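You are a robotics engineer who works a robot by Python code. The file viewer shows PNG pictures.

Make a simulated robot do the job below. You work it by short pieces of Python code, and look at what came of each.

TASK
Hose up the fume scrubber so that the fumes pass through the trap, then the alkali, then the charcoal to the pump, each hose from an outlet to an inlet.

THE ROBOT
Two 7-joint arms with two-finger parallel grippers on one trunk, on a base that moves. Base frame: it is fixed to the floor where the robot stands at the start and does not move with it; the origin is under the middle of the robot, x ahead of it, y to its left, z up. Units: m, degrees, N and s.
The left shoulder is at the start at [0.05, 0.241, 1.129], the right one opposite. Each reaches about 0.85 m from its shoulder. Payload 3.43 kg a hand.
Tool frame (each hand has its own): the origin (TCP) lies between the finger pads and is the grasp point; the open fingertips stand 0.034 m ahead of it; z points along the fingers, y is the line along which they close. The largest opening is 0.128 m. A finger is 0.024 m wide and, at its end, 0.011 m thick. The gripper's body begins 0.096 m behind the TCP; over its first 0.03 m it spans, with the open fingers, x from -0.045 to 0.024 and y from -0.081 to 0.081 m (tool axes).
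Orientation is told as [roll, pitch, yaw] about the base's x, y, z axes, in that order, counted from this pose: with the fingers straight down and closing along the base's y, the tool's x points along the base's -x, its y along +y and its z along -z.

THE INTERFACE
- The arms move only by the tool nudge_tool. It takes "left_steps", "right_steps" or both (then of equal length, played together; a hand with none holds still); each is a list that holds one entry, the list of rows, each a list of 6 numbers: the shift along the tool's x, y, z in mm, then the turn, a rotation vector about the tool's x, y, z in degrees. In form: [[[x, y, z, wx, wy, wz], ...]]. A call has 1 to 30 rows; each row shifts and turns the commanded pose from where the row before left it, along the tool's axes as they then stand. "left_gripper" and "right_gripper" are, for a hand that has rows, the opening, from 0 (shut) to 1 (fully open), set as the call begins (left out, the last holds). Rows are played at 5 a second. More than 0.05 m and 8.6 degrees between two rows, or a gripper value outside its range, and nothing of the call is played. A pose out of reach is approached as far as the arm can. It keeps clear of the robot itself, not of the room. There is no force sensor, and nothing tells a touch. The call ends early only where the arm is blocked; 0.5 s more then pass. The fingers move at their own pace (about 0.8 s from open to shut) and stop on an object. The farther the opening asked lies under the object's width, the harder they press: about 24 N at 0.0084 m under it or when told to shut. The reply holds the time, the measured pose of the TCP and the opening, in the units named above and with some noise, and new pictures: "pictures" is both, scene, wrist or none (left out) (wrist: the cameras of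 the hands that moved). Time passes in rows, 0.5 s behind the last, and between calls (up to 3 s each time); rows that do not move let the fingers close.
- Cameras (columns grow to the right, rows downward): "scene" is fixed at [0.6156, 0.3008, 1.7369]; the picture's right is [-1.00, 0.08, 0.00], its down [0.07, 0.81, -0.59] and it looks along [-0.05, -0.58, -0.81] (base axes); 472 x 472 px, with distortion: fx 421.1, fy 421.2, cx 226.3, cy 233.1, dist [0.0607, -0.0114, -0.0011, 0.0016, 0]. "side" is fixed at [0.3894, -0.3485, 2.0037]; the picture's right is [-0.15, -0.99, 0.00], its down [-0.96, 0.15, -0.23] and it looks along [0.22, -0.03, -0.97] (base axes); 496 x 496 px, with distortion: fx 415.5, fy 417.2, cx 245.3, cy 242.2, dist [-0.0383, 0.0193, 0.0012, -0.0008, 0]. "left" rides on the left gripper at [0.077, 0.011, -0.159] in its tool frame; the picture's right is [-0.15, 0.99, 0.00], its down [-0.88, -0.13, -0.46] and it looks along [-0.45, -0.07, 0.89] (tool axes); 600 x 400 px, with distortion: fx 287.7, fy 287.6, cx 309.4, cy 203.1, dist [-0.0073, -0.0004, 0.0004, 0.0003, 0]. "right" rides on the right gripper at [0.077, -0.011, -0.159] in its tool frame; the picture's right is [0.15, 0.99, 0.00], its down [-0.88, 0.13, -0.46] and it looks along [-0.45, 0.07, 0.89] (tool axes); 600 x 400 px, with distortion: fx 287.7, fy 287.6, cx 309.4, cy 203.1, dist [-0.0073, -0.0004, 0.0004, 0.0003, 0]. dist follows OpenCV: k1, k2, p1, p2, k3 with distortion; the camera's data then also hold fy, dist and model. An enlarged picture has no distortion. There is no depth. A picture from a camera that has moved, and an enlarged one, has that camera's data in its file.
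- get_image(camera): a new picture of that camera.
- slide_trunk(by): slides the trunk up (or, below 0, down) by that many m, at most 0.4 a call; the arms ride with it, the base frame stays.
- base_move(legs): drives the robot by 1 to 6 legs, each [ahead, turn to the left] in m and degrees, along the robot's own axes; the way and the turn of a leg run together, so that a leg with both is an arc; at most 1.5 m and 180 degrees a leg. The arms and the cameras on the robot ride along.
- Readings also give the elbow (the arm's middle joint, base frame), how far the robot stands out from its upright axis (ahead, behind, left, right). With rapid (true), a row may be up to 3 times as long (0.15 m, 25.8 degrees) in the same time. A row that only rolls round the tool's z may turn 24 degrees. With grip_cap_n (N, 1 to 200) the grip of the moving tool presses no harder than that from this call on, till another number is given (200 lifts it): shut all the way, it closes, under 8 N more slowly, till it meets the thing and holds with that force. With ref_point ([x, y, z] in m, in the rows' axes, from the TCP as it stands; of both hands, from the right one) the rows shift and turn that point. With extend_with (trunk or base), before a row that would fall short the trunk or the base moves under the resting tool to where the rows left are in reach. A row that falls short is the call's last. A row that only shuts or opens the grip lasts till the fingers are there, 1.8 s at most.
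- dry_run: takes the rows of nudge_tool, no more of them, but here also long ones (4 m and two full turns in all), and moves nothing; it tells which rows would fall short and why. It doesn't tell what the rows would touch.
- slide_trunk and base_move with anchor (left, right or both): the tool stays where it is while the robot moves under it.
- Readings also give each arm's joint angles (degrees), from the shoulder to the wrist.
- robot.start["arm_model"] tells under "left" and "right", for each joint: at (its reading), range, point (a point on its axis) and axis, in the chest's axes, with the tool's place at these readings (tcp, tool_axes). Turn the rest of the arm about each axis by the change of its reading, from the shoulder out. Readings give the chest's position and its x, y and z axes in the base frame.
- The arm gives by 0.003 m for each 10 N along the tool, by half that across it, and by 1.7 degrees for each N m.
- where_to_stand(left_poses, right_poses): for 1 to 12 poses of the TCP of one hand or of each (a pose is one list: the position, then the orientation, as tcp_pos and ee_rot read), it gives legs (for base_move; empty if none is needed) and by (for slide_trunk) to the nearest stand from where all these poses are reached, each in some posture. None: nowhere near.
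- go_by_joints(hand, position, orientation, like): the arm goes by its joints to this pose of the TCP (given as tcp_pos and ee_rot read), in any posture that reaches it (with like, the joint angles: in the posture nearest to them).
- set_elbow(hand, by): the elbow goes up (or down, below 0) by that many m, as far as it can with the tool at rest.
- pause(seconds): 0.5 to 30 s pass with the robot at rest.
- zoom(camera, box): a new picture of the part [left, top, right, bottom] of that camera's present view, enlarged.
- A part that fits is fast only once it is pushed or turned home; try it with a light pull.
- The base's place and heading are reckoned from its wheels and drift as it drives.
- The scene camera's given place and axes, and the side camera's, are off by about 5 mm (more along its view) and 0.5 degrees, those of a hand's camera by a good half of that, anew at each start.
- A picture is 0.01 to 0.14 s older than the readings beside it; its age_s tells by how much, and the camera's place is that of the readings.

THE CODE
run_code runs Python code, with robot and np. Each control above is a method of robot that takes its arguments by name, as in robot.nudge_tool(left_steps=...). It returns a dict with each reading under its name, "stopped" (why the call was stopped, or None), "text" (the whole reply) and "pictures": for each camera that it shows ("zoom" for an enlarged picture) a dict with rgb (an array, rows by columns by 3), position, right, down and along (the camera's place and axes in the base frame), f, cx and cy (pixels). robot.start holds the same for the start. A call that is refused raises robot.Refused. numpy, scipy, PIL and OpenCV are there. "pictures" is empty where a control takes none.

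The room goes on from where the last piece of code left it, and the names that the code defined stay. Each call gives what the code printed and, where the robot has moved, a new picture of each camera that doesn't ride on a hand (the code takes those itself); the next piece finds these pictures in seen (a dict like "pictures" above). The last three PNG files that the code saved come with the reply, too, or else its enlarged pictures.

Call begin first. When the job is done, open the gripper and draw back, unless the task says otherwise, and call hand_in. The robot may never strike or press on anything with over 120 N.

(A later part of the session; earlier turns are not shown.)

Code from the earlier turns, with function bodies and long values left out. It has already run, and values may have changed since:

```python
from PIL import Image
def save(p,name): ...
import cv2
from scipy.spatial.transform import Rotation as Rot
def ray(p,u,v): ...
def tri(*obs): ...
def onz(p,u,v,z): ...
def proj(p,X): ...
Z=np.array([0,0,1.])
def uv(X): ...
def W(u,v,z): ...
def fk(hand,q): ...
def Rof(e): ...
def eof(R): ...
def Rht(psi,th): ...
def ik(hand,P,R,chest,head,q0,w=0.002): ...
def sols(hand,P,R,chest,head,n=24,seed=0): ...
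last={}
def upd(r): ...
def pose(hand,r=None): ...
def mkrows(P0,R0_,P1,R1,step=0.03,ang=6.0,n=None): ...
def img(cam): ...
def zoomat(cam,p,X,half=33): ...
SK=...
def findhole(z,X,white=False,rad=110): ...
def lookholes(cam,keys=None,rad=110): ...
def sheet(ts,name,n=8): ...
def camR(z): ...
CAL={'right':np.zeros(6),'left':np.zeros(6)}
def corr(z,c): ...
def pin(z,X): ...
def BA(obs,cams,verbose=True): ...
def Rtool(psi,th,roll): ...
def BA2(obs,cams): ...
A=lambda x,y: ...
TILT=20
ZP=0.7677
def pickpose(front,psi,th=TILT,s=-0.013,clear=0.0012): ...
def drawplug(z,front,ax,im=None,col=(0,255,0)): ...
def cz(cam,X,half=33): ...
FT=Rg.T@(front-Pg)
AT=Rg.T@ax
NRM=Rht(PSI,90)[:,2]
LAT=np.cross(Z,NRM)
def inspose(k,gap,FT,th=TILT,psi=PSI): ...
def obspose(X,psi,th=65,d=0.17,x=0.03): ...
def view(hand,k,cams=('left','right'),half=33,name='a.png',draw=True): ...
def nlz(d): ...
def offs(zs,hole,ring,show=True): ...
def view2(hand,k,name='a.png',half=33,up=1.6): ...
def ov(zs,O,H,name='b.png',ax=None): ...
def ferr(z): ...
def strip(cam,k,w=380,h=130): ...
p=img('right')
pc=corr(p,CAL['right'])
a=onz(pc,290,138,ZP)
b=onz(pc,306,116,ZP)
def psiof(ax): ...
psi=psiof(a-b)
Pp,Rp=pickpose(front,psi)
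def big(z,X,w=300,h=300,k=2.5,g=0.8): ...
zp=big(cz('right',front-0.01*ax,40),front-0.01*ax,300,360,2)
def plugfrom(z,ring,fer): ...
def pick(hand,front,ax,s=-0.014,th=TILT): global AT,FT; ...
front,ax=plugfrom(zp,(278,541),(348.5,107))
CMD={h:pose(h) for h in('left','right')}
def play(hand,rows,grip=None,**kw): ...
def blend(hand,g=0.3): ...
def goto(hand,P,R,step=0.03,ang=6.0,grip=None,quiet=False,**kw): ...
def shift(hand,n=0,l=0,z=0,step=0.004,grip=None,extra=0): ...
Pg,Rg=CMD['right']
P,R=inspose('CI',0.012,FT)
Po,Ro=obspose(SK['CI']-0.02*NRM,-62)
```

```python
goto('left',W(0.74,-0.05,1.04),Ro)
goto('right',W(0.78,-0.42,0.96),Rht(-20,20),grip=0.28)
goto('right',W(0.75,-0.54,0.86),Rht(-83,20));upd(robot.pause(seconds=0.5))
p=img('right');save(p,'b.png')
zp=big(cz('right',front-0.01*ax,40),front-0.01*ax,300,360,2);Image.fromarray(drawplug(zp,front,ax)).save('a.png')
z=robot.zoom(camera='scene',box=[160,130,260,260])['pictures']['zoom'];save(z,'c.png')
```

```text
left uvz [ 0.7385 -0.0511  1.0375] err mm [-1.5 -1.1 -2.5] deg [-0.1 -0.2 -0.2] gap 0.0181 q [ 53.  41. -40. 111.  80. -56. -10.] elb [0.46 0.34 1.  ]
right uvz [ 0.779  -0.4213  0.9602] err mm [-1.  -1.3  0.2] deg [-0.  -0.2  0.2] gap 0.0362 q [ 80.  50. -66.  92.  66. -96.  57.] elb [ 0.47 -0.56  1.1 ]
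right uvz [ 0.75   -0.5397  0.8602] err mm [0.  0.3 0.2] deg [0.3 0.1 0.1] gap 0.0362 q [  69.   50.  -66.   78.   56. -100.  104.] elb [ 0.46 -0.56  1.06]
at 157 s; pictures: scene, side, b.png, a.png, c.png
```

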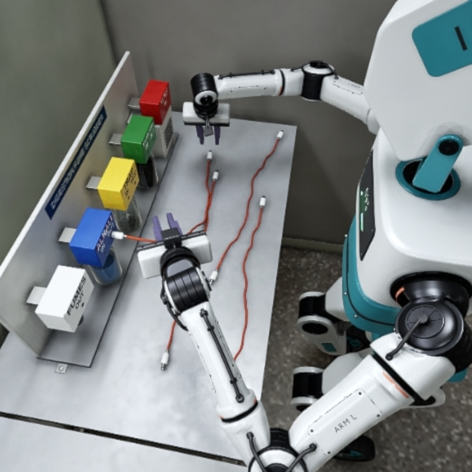

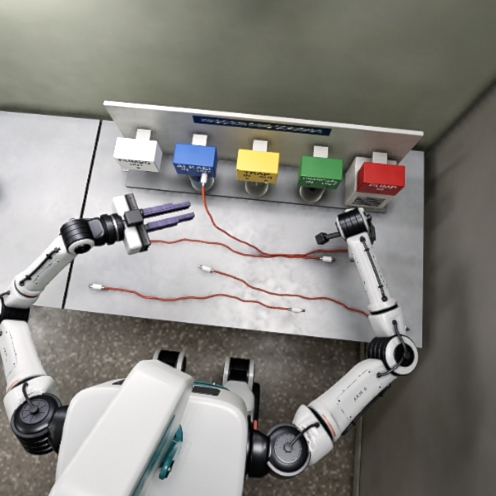

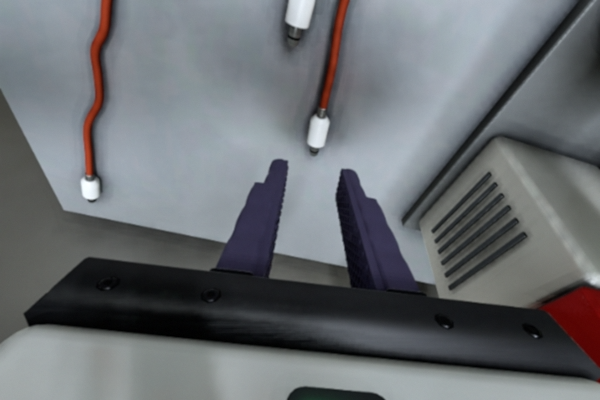

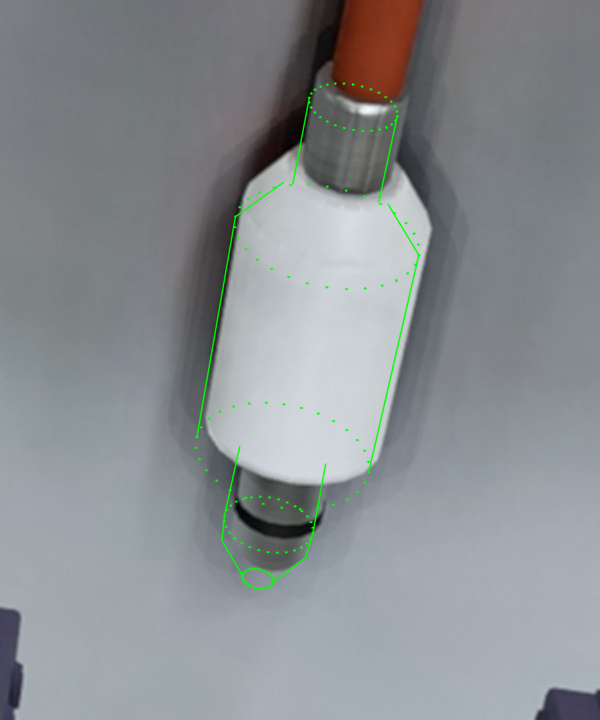

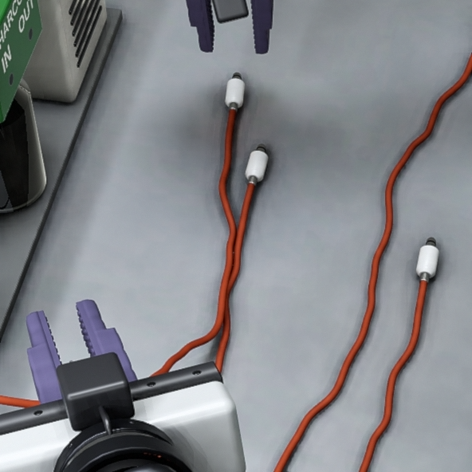

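```python
front,ax=plugfrom(zp,(279,508),(363,82))
def pick(hand,front,ax,s=-0.015,th=12,clear=0.0006):
    global FT,AT,TILT
    TILT=th
    Pp,Rp=pickpose(front,psiof(ax),th=th,s=s,clear=clear)
    goto(hand,Pp+0.025*Z,Rp,step=0.012)
    goto(hand,Pp+0.006*Z,Rp,step=0.008);upd(robot.pause(seconds=0.5))
    goto(hand,Pp,Rp,step=0.003);upd(robot.pause(seconds=0.5))
    play(hand,[[0]*6],grip=0);play(hand,[[0]*6]*2);print('gap',last[hand+'_finger_gap'],uv(pose(hand)[0]-Pp)*1000)
    Pg,Rg=CMD[hand];FT=Rg.T@(front-Pg);FT[1]=0;AT=Rg.T@ax;print(FT,AT)
    T=[handzoom(hand)]
    for dz in(8,20):
        shift(hand,z=dz,step=0.004,extra=1);T.append(handzoom(hand))
    Image.fromarray(np.hstack(T)).save('a.png')
def handzoom(hand):
    return robot.zoom(camera=hand,box=[260,132,360,198])['pictures']['zoom']['rgb'][:,150:450]
pick('right',front,ax)
z=robot.zoom(camera='scene',box=[170,110,250,190])['pictures']['zoom'];save(z,'c.png')
```

```text
len 43.102376766187774 front [ 0.7538 -0.563   0.7677] psi -83.11864321925376
right uvz [ 0.7526 -0.5395  0.8217] err mm [1.4 1.6 0.6] deg [ 0.   0.2 -0.1] gap 0.0362 q [ 65.  50. -63.  72.  61. -94. 100.] elb [ 0.45 -0.56  1.05]
right uvz [ 0.7521 -0.5408  0.8015] err mm [ 0.9  0.3 -0.6] deg [ 0.   0.1 -0.1] gap 0.0362 q [ 63.  49. -64.  70.  60. -92. 100.] elb [ 0.45 -0.56  1.04]
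right uvz [ 0.7514 -0.5413  0.7953] err mm [ 0.2 -0.2 -0.8] deg [-0.1  0.  -0.1] gap 0.0362 q [ 63.  49. -64.  70.  60. -91. 100.] elb [ 0.45 -0.56  1.04]
gap 0.0148 [-0.5371  1.3788  0.048 ]
[-0.0157  0.      0.0321] [-0.978   0.0004  0.2084]
moved [-0.9 -1.9  7.9] lag [ 1.5  0.5 -0.2] at [ 0.7497 -0.5416  0.804 ] gap 0.0148 rot [0.1, -12.1, -98.2]
moved [ 1.1 -1.2 19.3] lag [0.5 1.6 0.5] at [ 0.7508 -0.5428  0.8233] gap 0.0148 rot [0.1, -12.1, -98.2]
at 165 s; pictures: scene, side, a.png, c.png
```

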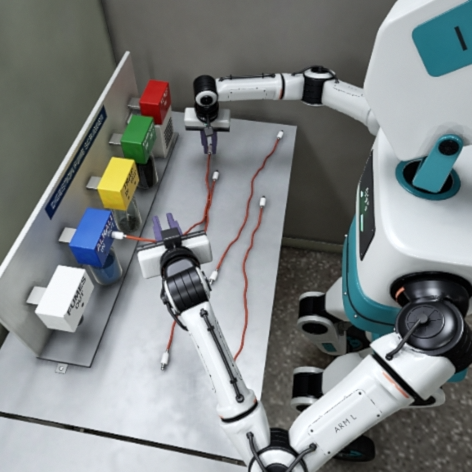

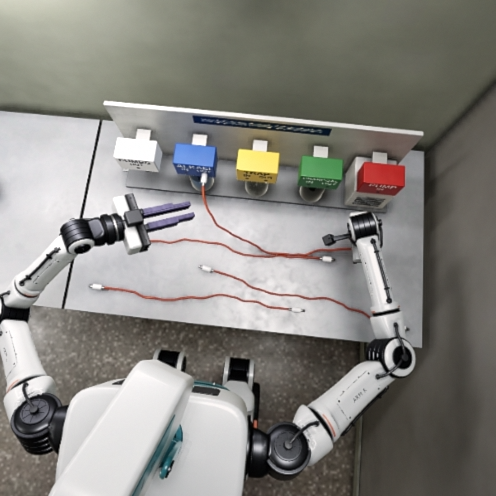

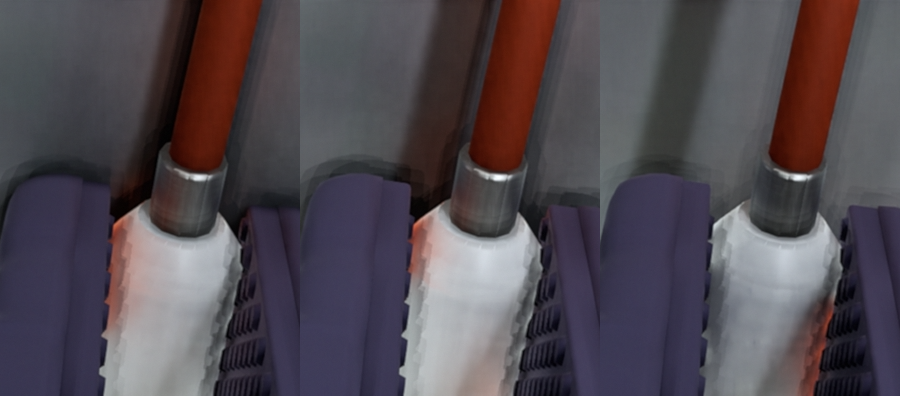

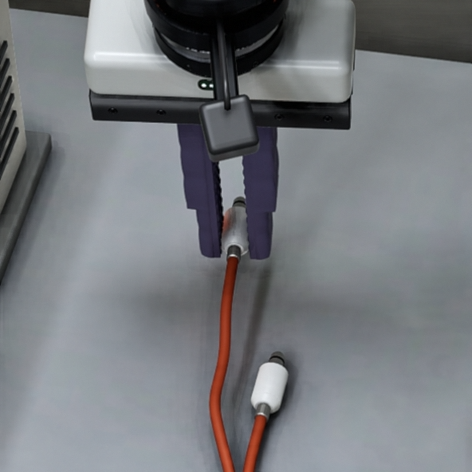

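```python
def held(hand):
    g=last[hand+'_finger_gap']
    if g<0.012: raise RuntimeError('lost plug, gap %.4f'%g)
T=[]
Pg,Rg=CMD['right']
goto('right',Pg+W(0,0.02,0.04),Rg,step=0.01);held('right');T.append(handzoom('right'))
goto('right',W(0.77,-0.45,0.92),Rht(-45,TILT),step=0.012,ang=4);held('right');T.append(handzoom('right'))
P,R=inspose('CI',0.012,FT,th=TILT)
goto('right',P-0.04*NRM,R,step=0.012,ang=4);held('right')
goto('right',P,R,step=0.01);held('right');T.append(handzoom('right'))
Image.fromarray(np.hstack(T)).save('b.png')
goto('left',Po,Ro);upd(robot.pause(seconds=1))
zs=view2('right','CI')
```

```text
right uvz [ 0.7502 -0.5217  0.8626] err mm [-1.1 -0.6 -1.2] deg [-0.1 -0.1 -0. ] gap 0.0148 q [  70.   50.  -63.   76.   63. -100.  103.] elb [ 0.46 -0.56  1.06]
right uvz [ 0.7691 -0.4516  0.9209] err mm [-0.9 -1.6  0.9] deg [-0.3 -0.2  0. ] gap 0.0148 q [  75.   47.  -63.   83.   65. -101.   74.] elb [ 0.48 -0.55  1.08]
right uvz [ 0.7974 -0.3732  0.9575] err mm [ 0.2 -1.   2.2] deg [ 0.2 -0.1 -0.2] gap 0.0148 q [ 81.  40. -64.  80.  72. -98.  35.] elb [ 0.5  -0.53  1.1 ]
right uvz [ 0.8356 -0.3728  0.9554] err mm [-1.6 -0.2  0.1] deg [ 0.3 -0.2 -0.1] gap 0.0148 q [ 83.  34. -66.  66.  70. -96.  29.] elb [ 0.52 -0.5   1.11]
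left uvz [ 0.8001 -0.2485  1.0272] err mm [ 1.  -0.4  1. ] deg [ 0.3 -0.1 -0.2] gap 0.0181 q [ 64.   7. -53.  82.  61. -51.  -4.] elb [0.55 0.16 1.01]
at 176 s; pictures: scene, side, b.png, a.png
```

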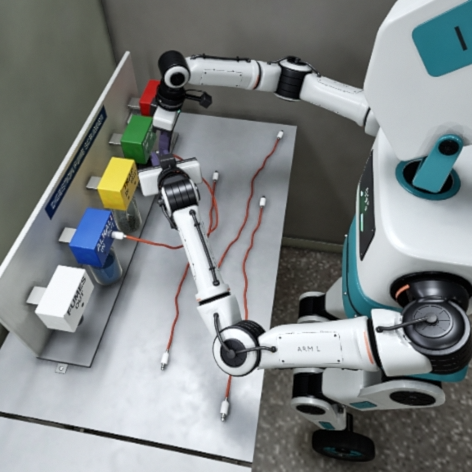

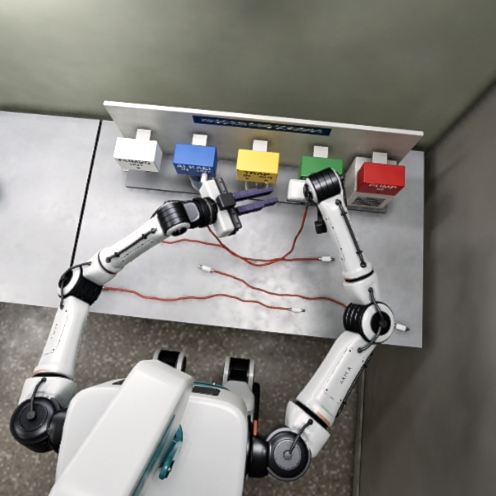

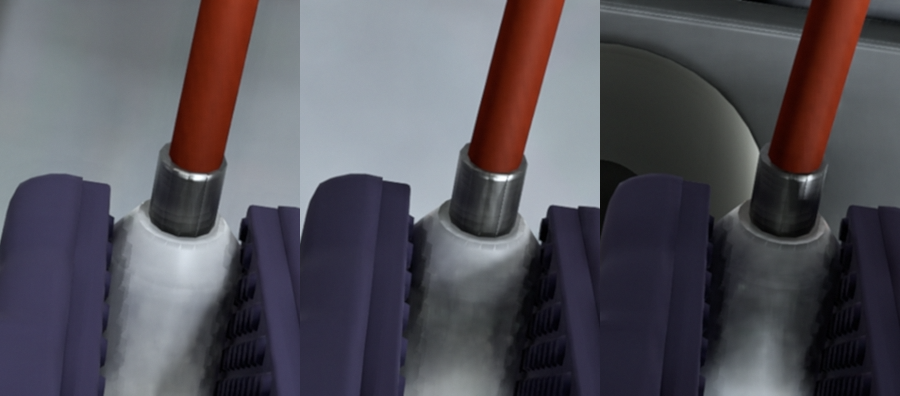

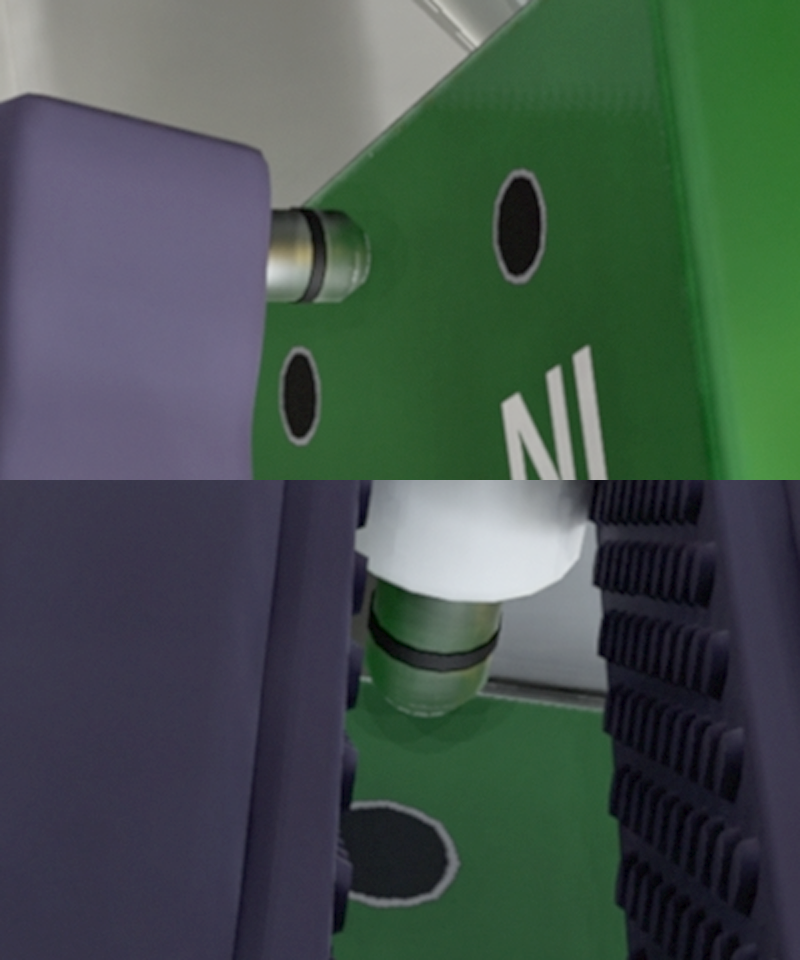

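```python
d,H,O=offs(zs,[(520,226),(385,374.5)],[(303,255),(435.5,140)])
shift('right',n=d[0]-6.4-3,l=d[1],z=d[2],step=0.003,extra=3)
zs=view2('right','CI')
```

```text
hole [ 0.886  -0.3726  0.9261] [0.3, 0.3] ring [ 0.8629 -0.3722  0.929 ] [0.2, 0.2] hole-ring (n,lat,z) mm [23.14 -0.11 -2.92]
moved [14.   0.1 -1.2] lag [ 0.2 -0.8 -1.6] at [ 0.8502 -0.3721  0.954 ] gap 0.0148 rot [0.2, -12.0, -15.2]
at 177 s; pictures: scene, side, a.png
```

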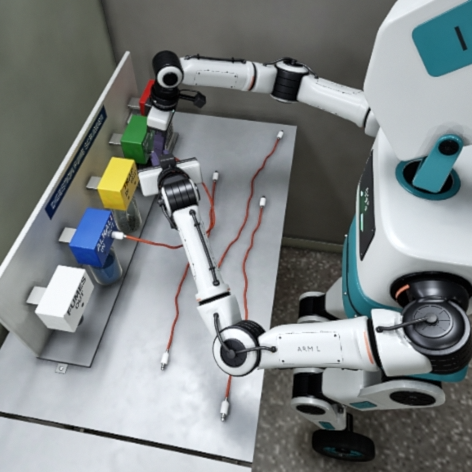

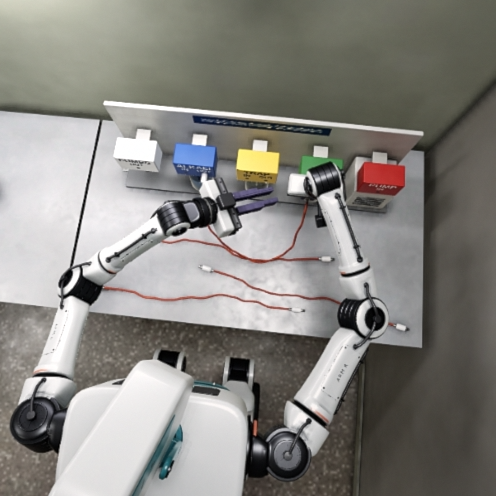

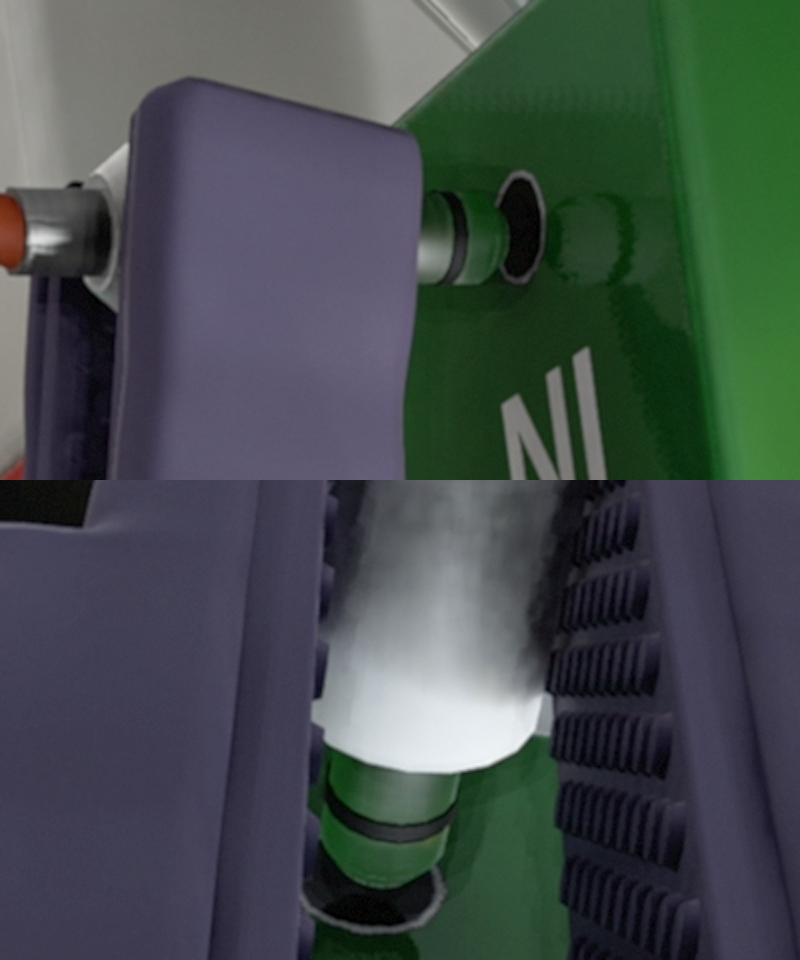

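```python
d,H,O=offs(zs,[(520,227),(373,400)],[(445,238),(392,310)])
shift('right',n=1,l=d[1],z=d[2],step=0.002,extra=1)
shift('right',n=d[0]+7.9-1-4,step=0.002,extra=2)
zs=view2('right','CI')
```

```text
hole [ 0.8867 -0.3731  0.9261] [0.7, 0.7] ring [ 0.8784 -0.373   0.9272] [0.5, 0.5] hole-ring (n,lat,z) mm [ 8.3  -0.04 -1.04]
moved [ 0.9 -0.9 -1.5] lag [ 0.4  0.  -1.1] at [ 0.851  -0.373   0.9525] gap 0.0148 rot [0.2, -12.0, -15.2]
moved [9.4 1.  0.4] lag [ 2.2 -0.9 -1.5] at [ 0.8604 -0.3722  0.9529] gap 0.0148 rot [-0.1, -11.7, -15.6]
at 180 s; pictures: scene, side, a.png
```

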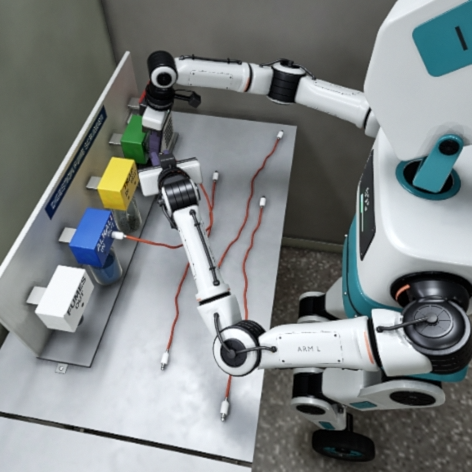

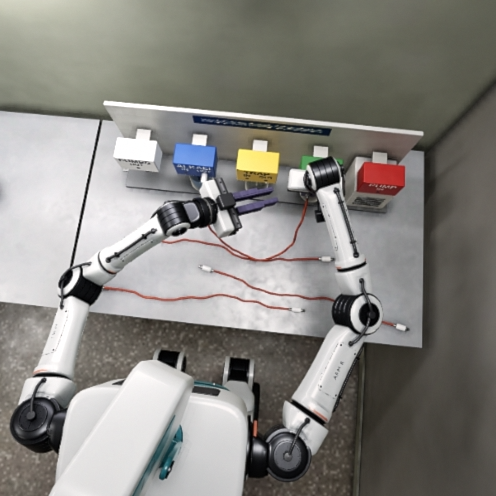

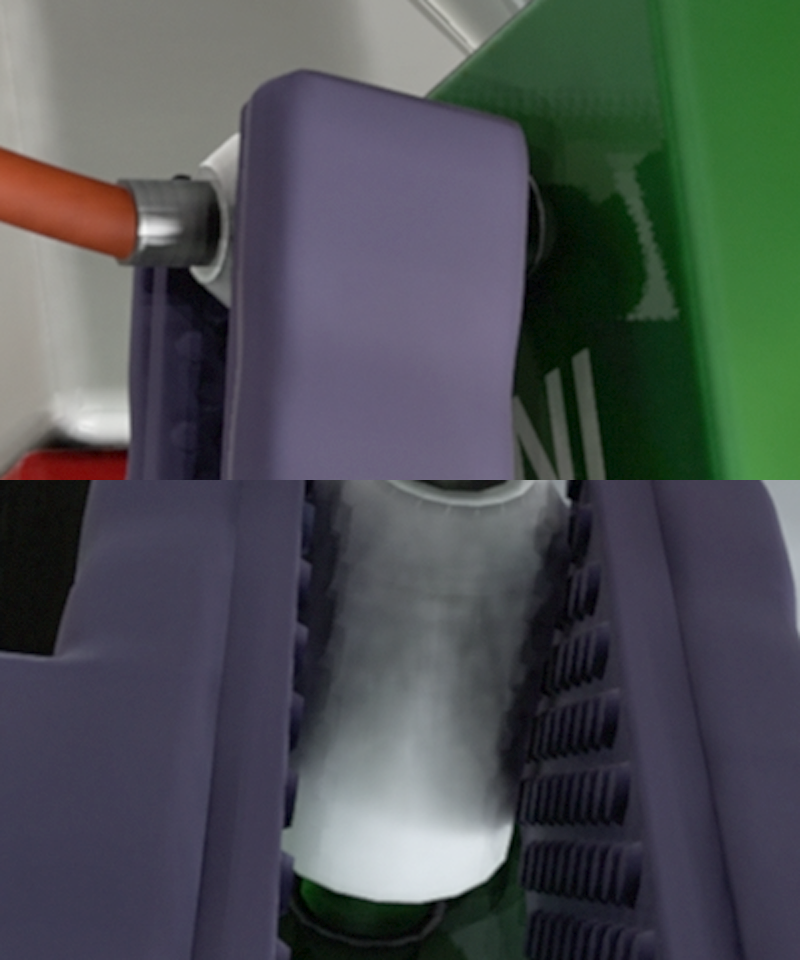

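```python
def strip(cam,k,w=380,h=130):
    z=cz(cam,SK[k]-0.01*NRM,33);u,v=pin(z,SK[k]-0.018*NRM)[0]
    t=cv2.getRectSubPix(z['rgb'],(w,h),(float(u),float(v)))
    return cv2.resize((255*(t/255.)**0.7).astype(np.uint8),None,fx=2,fy=2,interpolation=cv2.INTER_CUBIC)
T=[strip('left','CI')]
for n in(5,3):
    shift('right',n=n,step=0.0015,extra=2);T.append(strip('left','CI'))
Image.fromarray(np.vstack(T)).save('b.png')
zs=view2('right','CI')
```

```text
moved [ 2.7 -0.1  0.1] lag [ 4.4 -0.9 -1.6] at [ 0.8632 -0.3723  0.953 ] gap 0.0148 rot [0.1, -11.3, -15.5]
moved [ 3.9 -0.6  0.3] lag [ 3.5 -0.3 -1.9] at [ 0.8671 -0.3729  0.9533] gap 0.0148 rot [-0.1, -11.6, -15.3]
at 182 s; pictures: scene, side, b.png, a.png
```

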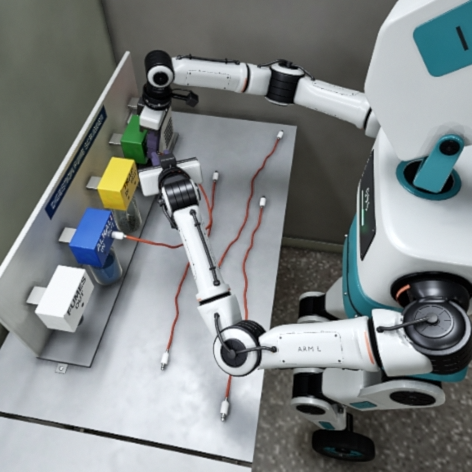

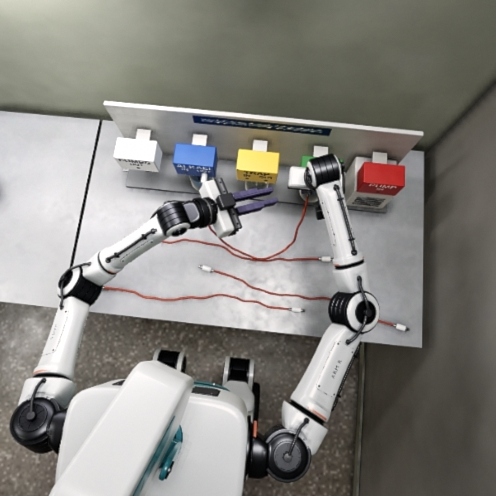

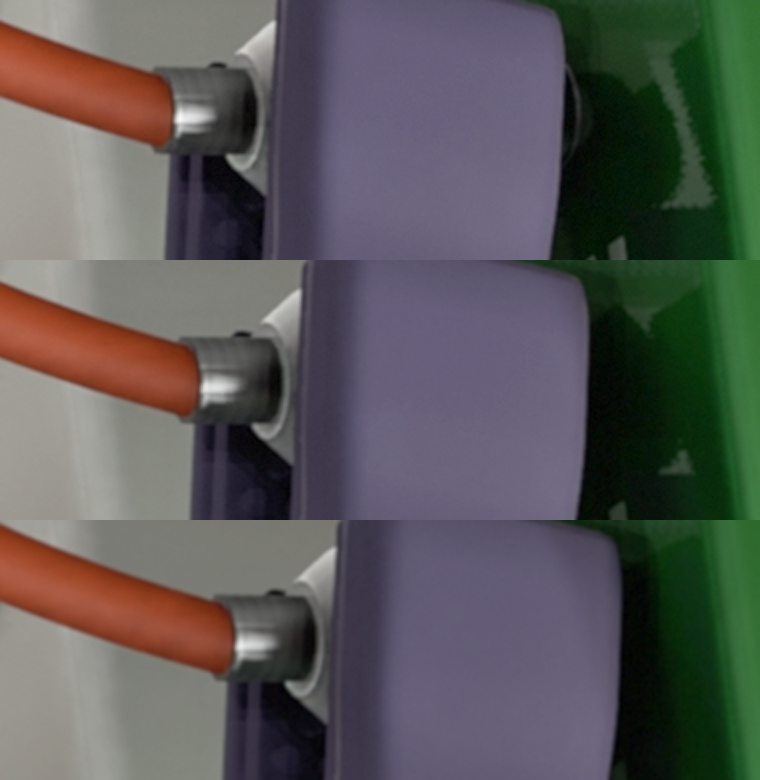

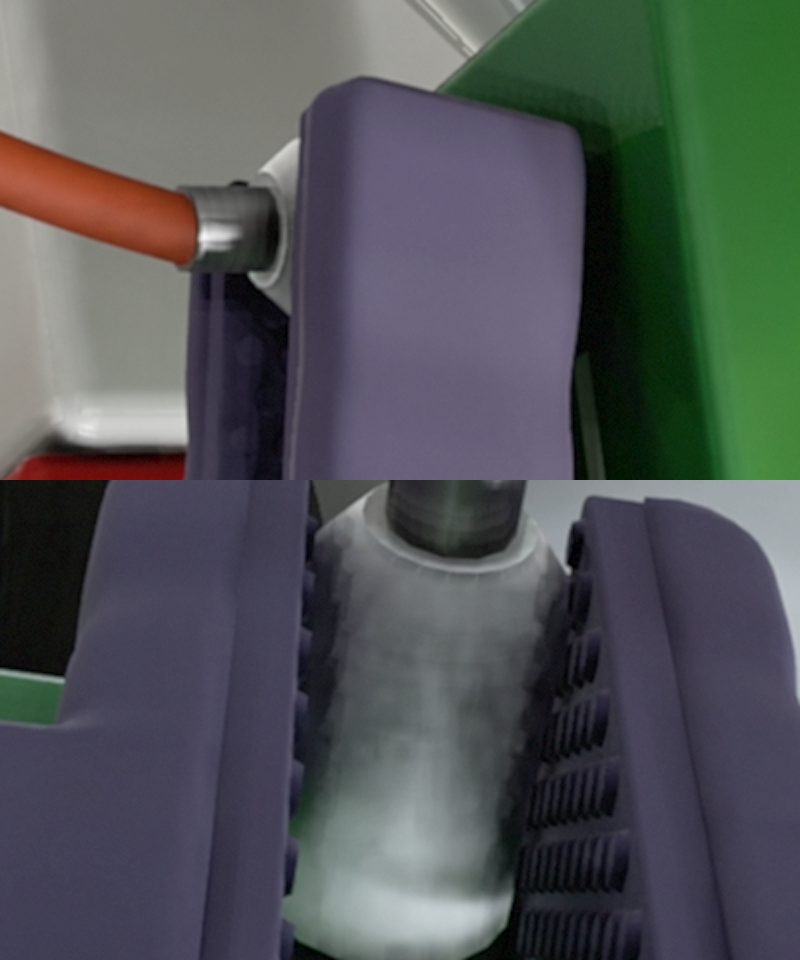

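```python
T=[strip('left','CI')]
shift('right',n=2.5,step=0.0015,extra=2);T.append(strip('left','CI'))
def unload_pull(hand,pull=2.5):
    lag=nlz(CMD[hand][0]-pose(hand)[0])[0]*1000
    shift(hand,n=-lag-pull,step=0.002,extra=2)
def release(hand,pull=2.5):
    shift(hand,n=pull,step=0.002,extra=1)
    play(hand,[[0]*6]*2,grip=0.2);blend(hand,0.6)
    shift(hand,n=-10,z=30,step=0.008,extra=1)
unload_pull('right');T.append(strip('left','CI'))
release('right');T.append(strip('left','CI'))
Image.fromarray(np.vstack(T)).save('b.png')
```

```text
moved [0.7 0.3 0.1] lag [ 5.3 -0.6 -2. ] at [ 0.8678 -0.3726  0.9534] gap 0.0148 rot [0.0, -11.3, -15.4]
moved [-0.6  0.2 -0.5] lag [-1.9 -0.8 -1.5] at [ 0.8672 -0.3724  0.9529] gap 0.0148 rot [-0.1, -12.4, -15.4]
moved [ 0.  -0.1  0.1] lag [ 0.5 -0.7 -1.6] at [ 0.8673 -0.3725  0.953 ] gap 0.0148 rot [-0.1, -12.1, -15.5]
moved [-11.1  -1.1  29.1] lag [1.6 0.4 1. ] at [ 0.8556 -0.3725  0.9802] gap 0.0255 rot [-0.1, -12.1, -15.5]
at 187 s; pictures: scene, side, b.png
```

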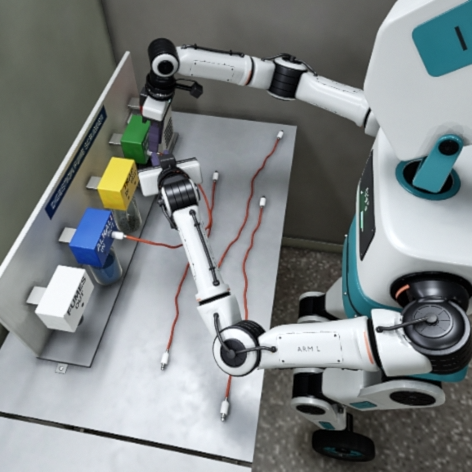

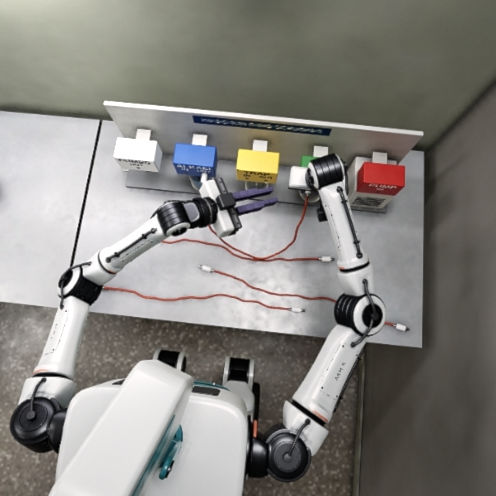

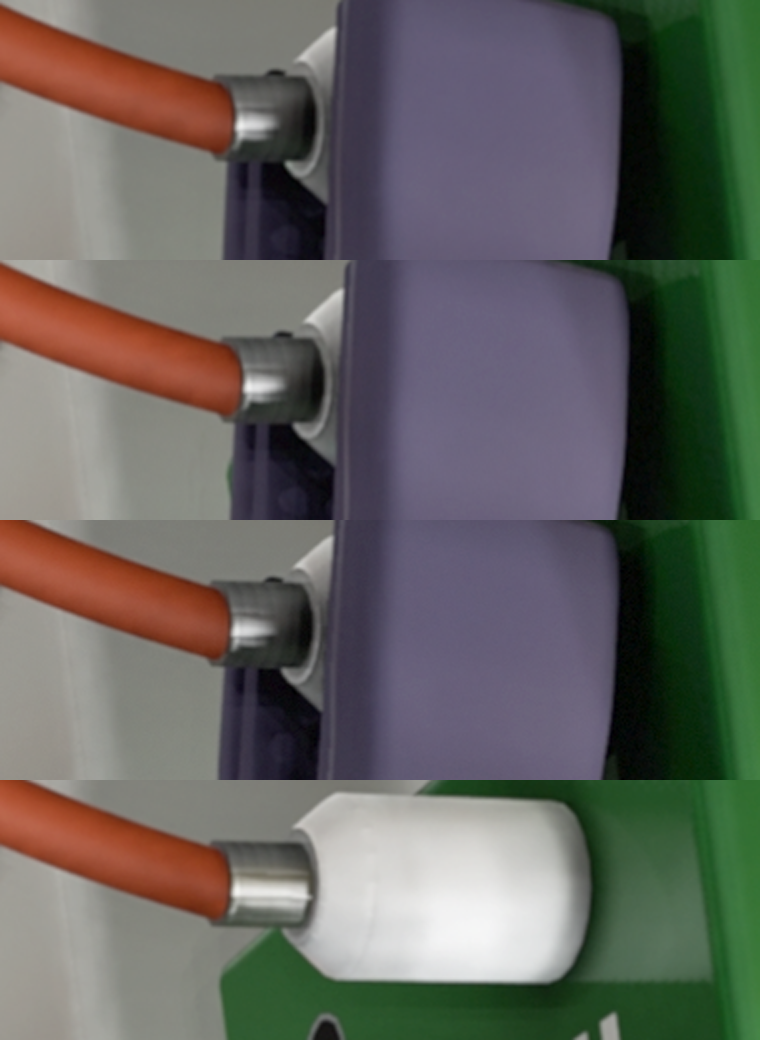

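```python
goto('left',W(0.74,0.0,1.05),Rht(-40,55));goto('left',W(0.72,0.22,1.03),Rht(0,40))
goto('right',W(0.78,-0.40,1.0),Rht(0,15),grip=0.28)
goto('right',W(0.72,-0.45,0.90),Rht(-88,12));upd(robot.pause(seconds=0.5))
p=img('right');save(p,'b.png')
z=robot.zoom(camera='scene',box=[90,130,300,430])['pictures']['zoom'];save(z,'c.png')
X=W(0.723,-0.465,ZP);zp=big(cz('right',X,40),X,300,360,2);save(zp,'a.png')
```

```text
left uvz [0.7395 0.0021 1.0488] err mm [-0.5  2.1 -1.2] deg [-0.1  0.1  0.1] gap 0.0181 q [ 59.  43. -40. 121.  61. -72.  22.] elb [0.47 0.35 1.02]
left uvz [0.718  0.2197 1.0291] err mm [-2.  -0.3 -0.9] deg [-0.3 -0.   0. ] gap 0.0181 q [ 56.  63. -33. 123.  61. -92.  44.] elb [0.39 0.41 1.06]
right uvz [ 0.778  -0.399   0.9998] err mm [-2.   1.  -0.2] deg [-0.2 -0.   0.1] gap 0.0358 q [  85.   46.  -64.   86.   75. -100.   35.] elb [ 0.48 -0.55  1.12]
right uvz [ 0.7221 -0.4514  0.9005] err mm [ 2.1 -1.4  0.5] deg [ 0.1  0.1 -0.2] gap 0.0358 q [  73.   49.  -65.   88.   68. -108.  121.] elb [ 0.47 -0.56  1.08]
at 196 s; pictures: scene, side, b.png, c.png, a.png
```

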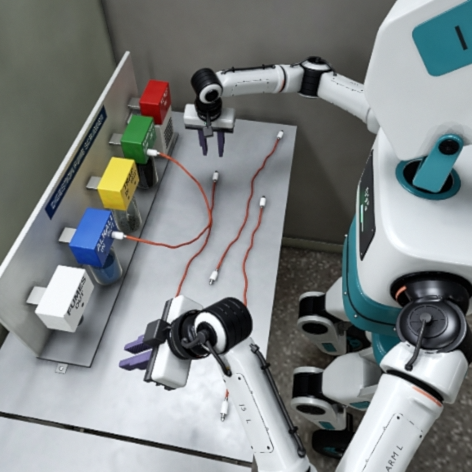

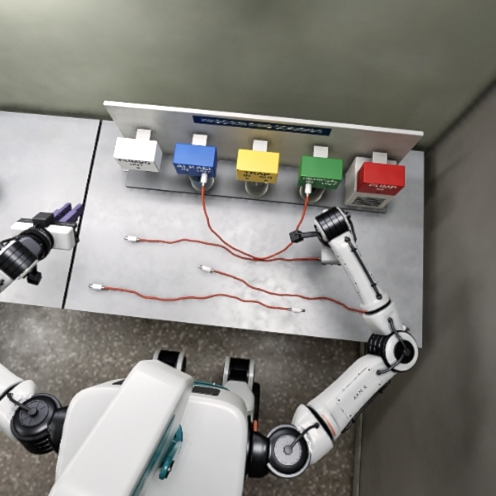

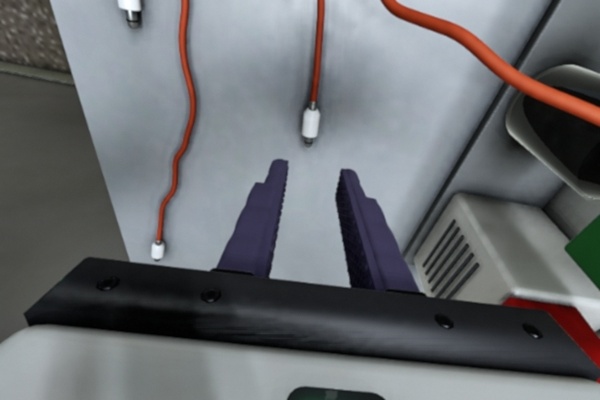

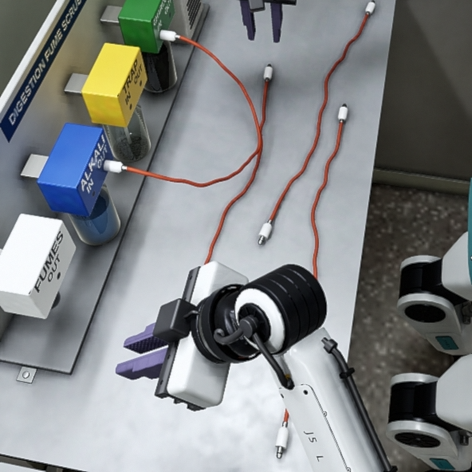

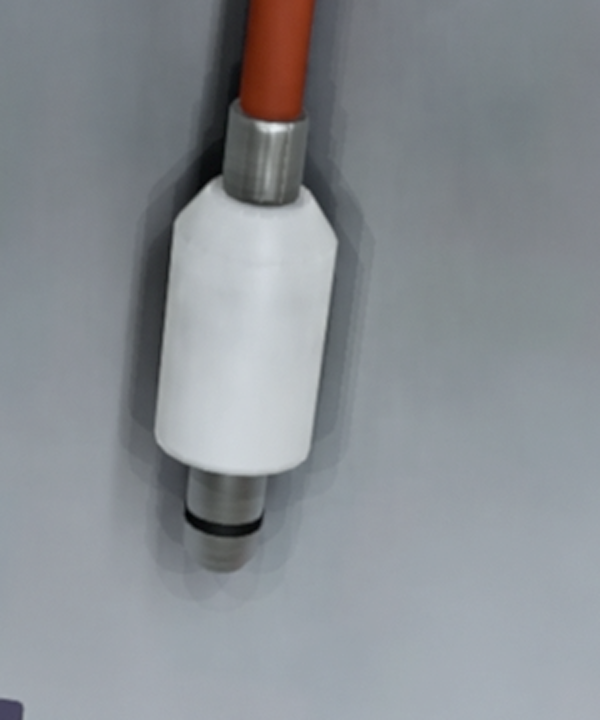

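```python
front,ax=plugfrom(zp,(224.5,513),(269,109))
pick('right',front,ax);held('right')
```

```text
len 42.762548582262596 front [ 0.7177 -0.4752  0.7677] psi -85.52286374794376
right uvz [ 0.7147 -0.4523  0.8223] err mm [-1.3  0.8  1.2] deg [0.2 0.3 0.2] gap 0.0358 q [ 66.  50. -69.  88.  65. -98. 120.] elb [ 0.46 -0.56  1.05]
right uvz [ 0.7163 -0.4538  0.8014] err mm [ 0.3 -0.6 -0.7] deg [ 0.2 -0.   0. ] gap 0.0358 q [ 64.  49. -70.  87.  63. -95. 120.] elb [ 0.46 -0.56  1.04]
right uvz [ 0.7161 -0.4534  0.7951] err mm [ 0.  -0.3 -1. ] deg [ 0.2 -0.1 -0.1] gap 0.0358 q [ 64.  49. -70.  87.  63. -95. 120.] elb [ 0.46 -0.56  1.04]
gap 0.0147 [-0.023  -0.3829 -1.052 ]
[-0.0157  0.      0.032 ] [-0.9784  0.0003  0.2069]
moved [ 0.3 -0.2 10.2] lag [-0.2  0.5 -1.4] at [ 0.7163 -0.4538  0.8052] gap 0.0147 rot [0.0, -11.8, -100.6]
moved [ 1.1 -0.4 19.4] lag [-1.3  1.  -0.8] at [ 0.7173 -0.4542  0.8246] gap 0.0147 rot [0.1, -11.8, -100.6]
at 205 s; pictures: scene, side, a.png
```

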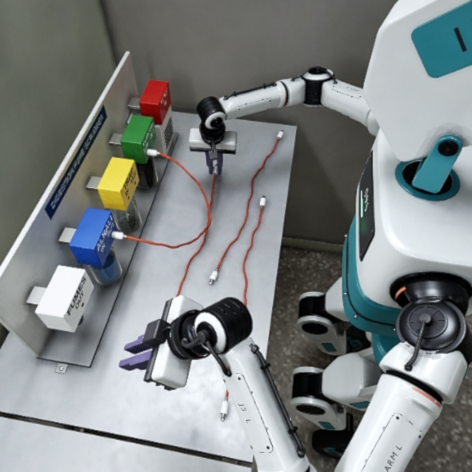

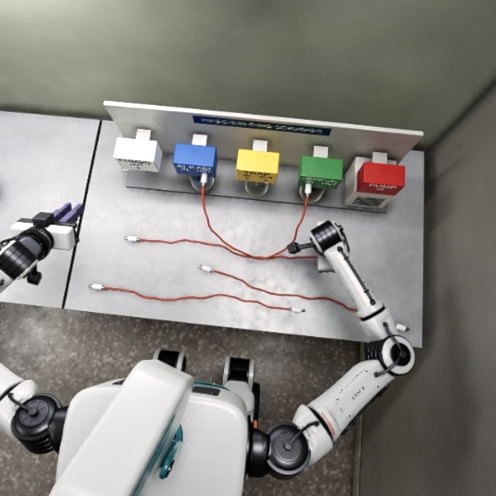

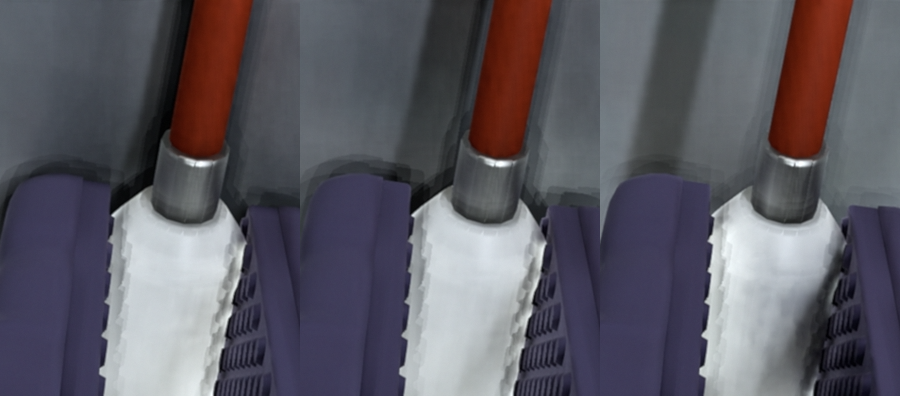

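```python
goto('right',W(0.675,-0.44,0.835),Rht(-85,TILT),step=0.01);held('right')
goto('right',W(0.70,-0.36,0.91),Rht(-45,TILT),step=0.012,ang=4);held('right')
goto('right',W(0.75,-0.27,0.957),Rht(-5,TILT),step=0.012,ang=4);held('right')
z=robot.zoom(camera='scene',box=[90,130,300,430])['pictures']['zoom'];save(z,'c.png')
P,R=inspose('TO',0.010,FT,th=TILT)
goto('right',P,R,step=0.012);held('right')
Po,Ro=obspose(SK['TO']-0.02*NRM,-62)
goto('left',W(0.76,0.05,1.04),Ro);goto('left',Po,Ro);upd(robot.pause(seconds=1))
zs=view2('right','TO')
```

```text
right uvz [ 0.6758 -0.4395  0.8342] err mm [ 0.8  0.5 -0.8] deg [-0.1  0.2 -0. ] gap 0.0147 q [  66.   54.  -69.  100.   67. -101.  126.] elb [ 0.44 -0.58  1.05]
right uvz [ 0.6995 -0.3601  0.912 ] err mm [-0.5 -0.1  2. ] deg [-0.2  0.1  0.1] gap 0.0147 q [  77.   47.  -70.  104.   71. -104.   96.] elb [ 0.48 -0.55  1.08]
right uvz [ 0.7496 -0.2698  0.9574] err mm [-0.4  0.2  0.4] deg [-0.  -0.4  0. ] gap 0.0147 q [  83.   34.  -69.   92.   74. -101.   59.] elb [ 0.52 -0.49  1.1 ]
right uvz [ 0.8394 -0.2531  0.9568] err mm [-0.8  1.7  1.9] deg [-0.3 -0.   0.2] gap 0.0147 q [ 86.  20. -71.  62.  71. -95.  40.] elb [ 0.56 -0.43  1.12]
left uvz [0.76   0.0477 1.0404] err mm [ 0.  -2.3  0.4] deg [-0.   0.1  0. ] gap 0.0181 q [ 48.  49. -30. 103.  97. -60. -29.] elb [0.43 0.37 1.  ]
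left uvz [ 0.801  -0.1301  1.0237] err mm [ 0.8  0.1 -2.2] deg [-0.1  0.1  0. ] gap 0.0181 q [ 58.  23. -45.  93.  72. -54. -13.] elb [0.51 0.25 0.99]
at 219 s; pictures: scene, side, c.png, a.png
```

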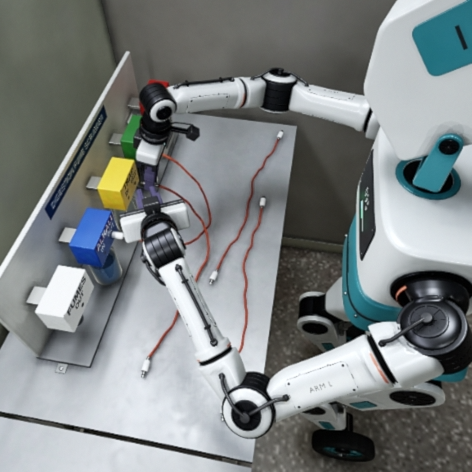

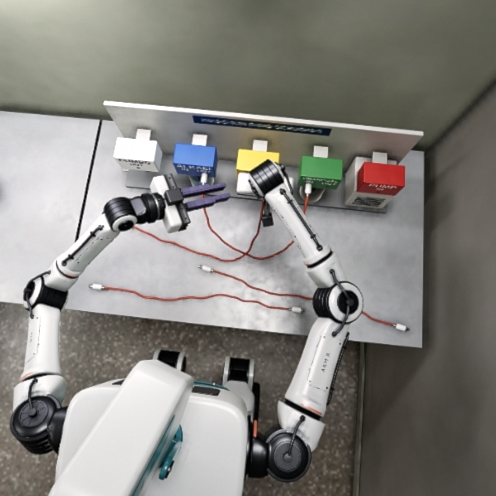

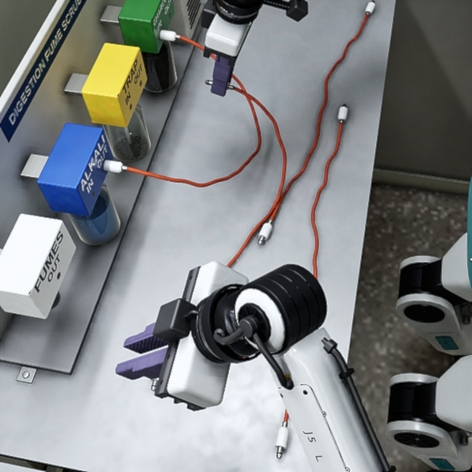

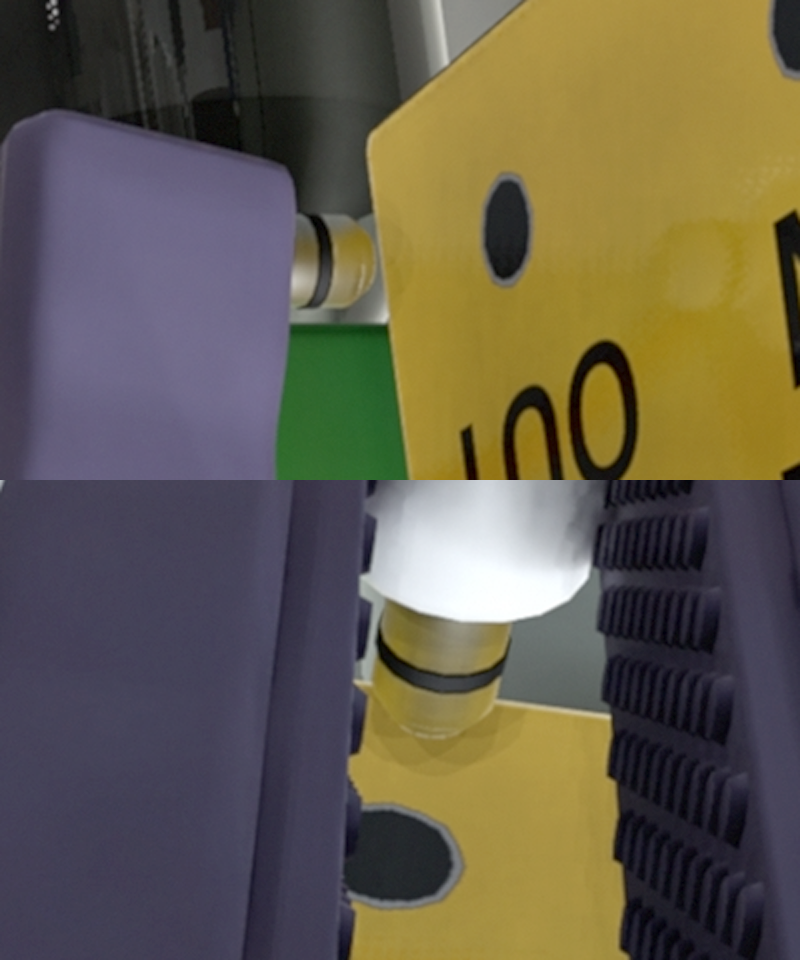

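```python
d,H,O=offs(zs,[(508,230),(391,376)],[(310,261),(444,162.5)])
shift('right',n=d[0]-6.4-3,l=d[1],z=d[2],step=0.003,extra=3)
zs=view2('right','TO')
```

```text
hole [ 0.8859 -0.2544  0.9264] [0.7, 0.7] ring [ 0.8646 -0.2536  0.9296] [0.6, 0.6] hole-ring (n,lat,z) mm [21.32 -0.55 -3.2 ]
moved [12.  -0.7 -4.2] lag [ 0.7 -0.9  0. ] at [ 0.8512 -0.2541  0.9522] gap 0.0147 rot [-0.2, -12.0, -15.3]
at 220 s; pictures: scene, side, a.png
```

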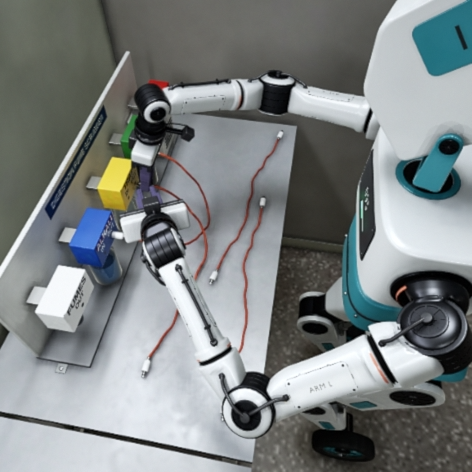

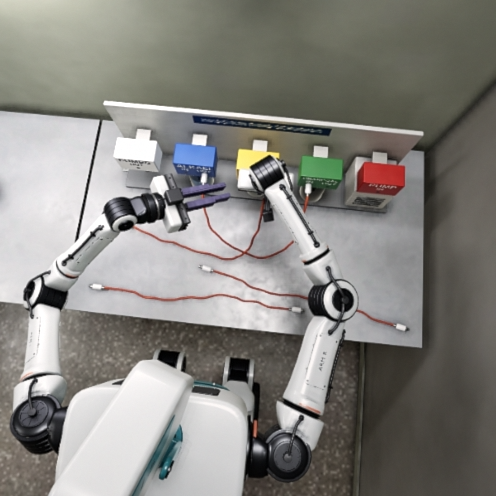

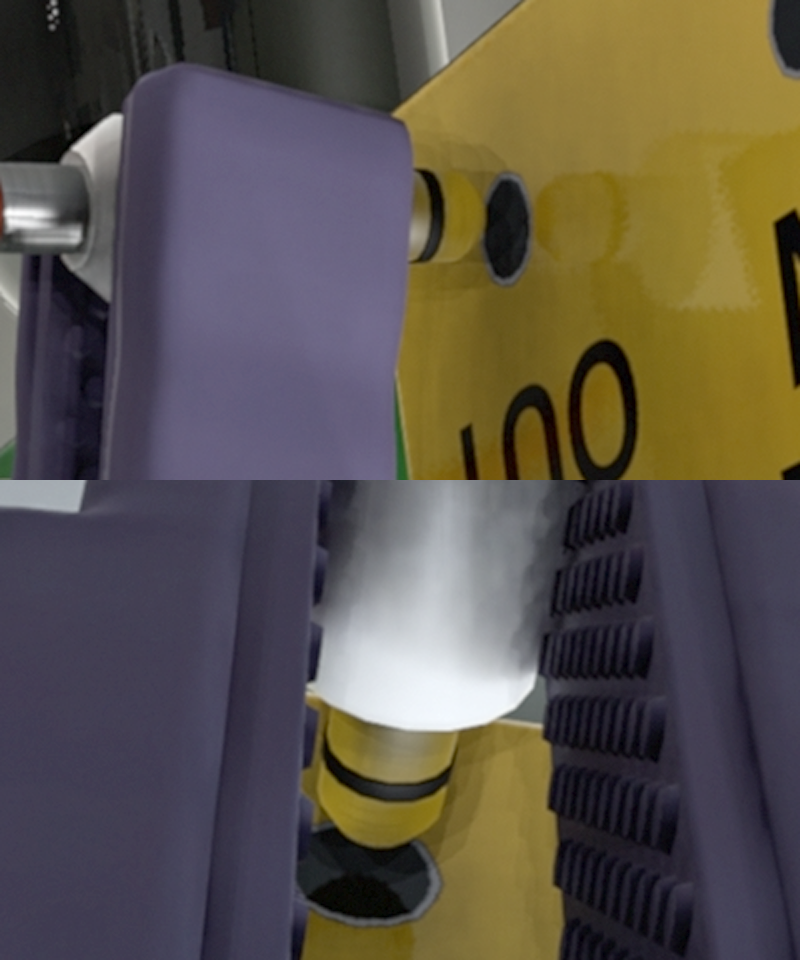

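```python
d,H,O=offs(zs,[(507,229),(368,393)],[(421,216),(389,271)])
shift('right',n=1.5,l=d[1],z=d[2],step=0.002,extra=1)
shift('right',n=d[0]+7.9-1.5-4,step=0.002,extra=2)
zs=view2('right','TO')
```

```text
hole [ 0.8868 -0.2557  0.926 ] [0.9, 0.9] ring [ 0.8778 -0.2557  0.9248] [0.7, 0.7] hole-ring (n,lat,z) mm [9.05 0.02 1.21]
moved [ 2.6 -0.2  2.5] lag [-0.3 -0.6 -1.2] at [ 0.8537 -0.2543  0.9547] gap 0.0147 rot [-0.1, -11.9, -15.2]
moved [ 9.9  0.2 -1.3] lag [ 1.2 -0.8  0.1] at [ 0.8636 -0.2542  0.9534] gap 0.0147 rot [-0.4, -11.7, -15.4]
at 223 s; pictures: scene, side, a.png
```

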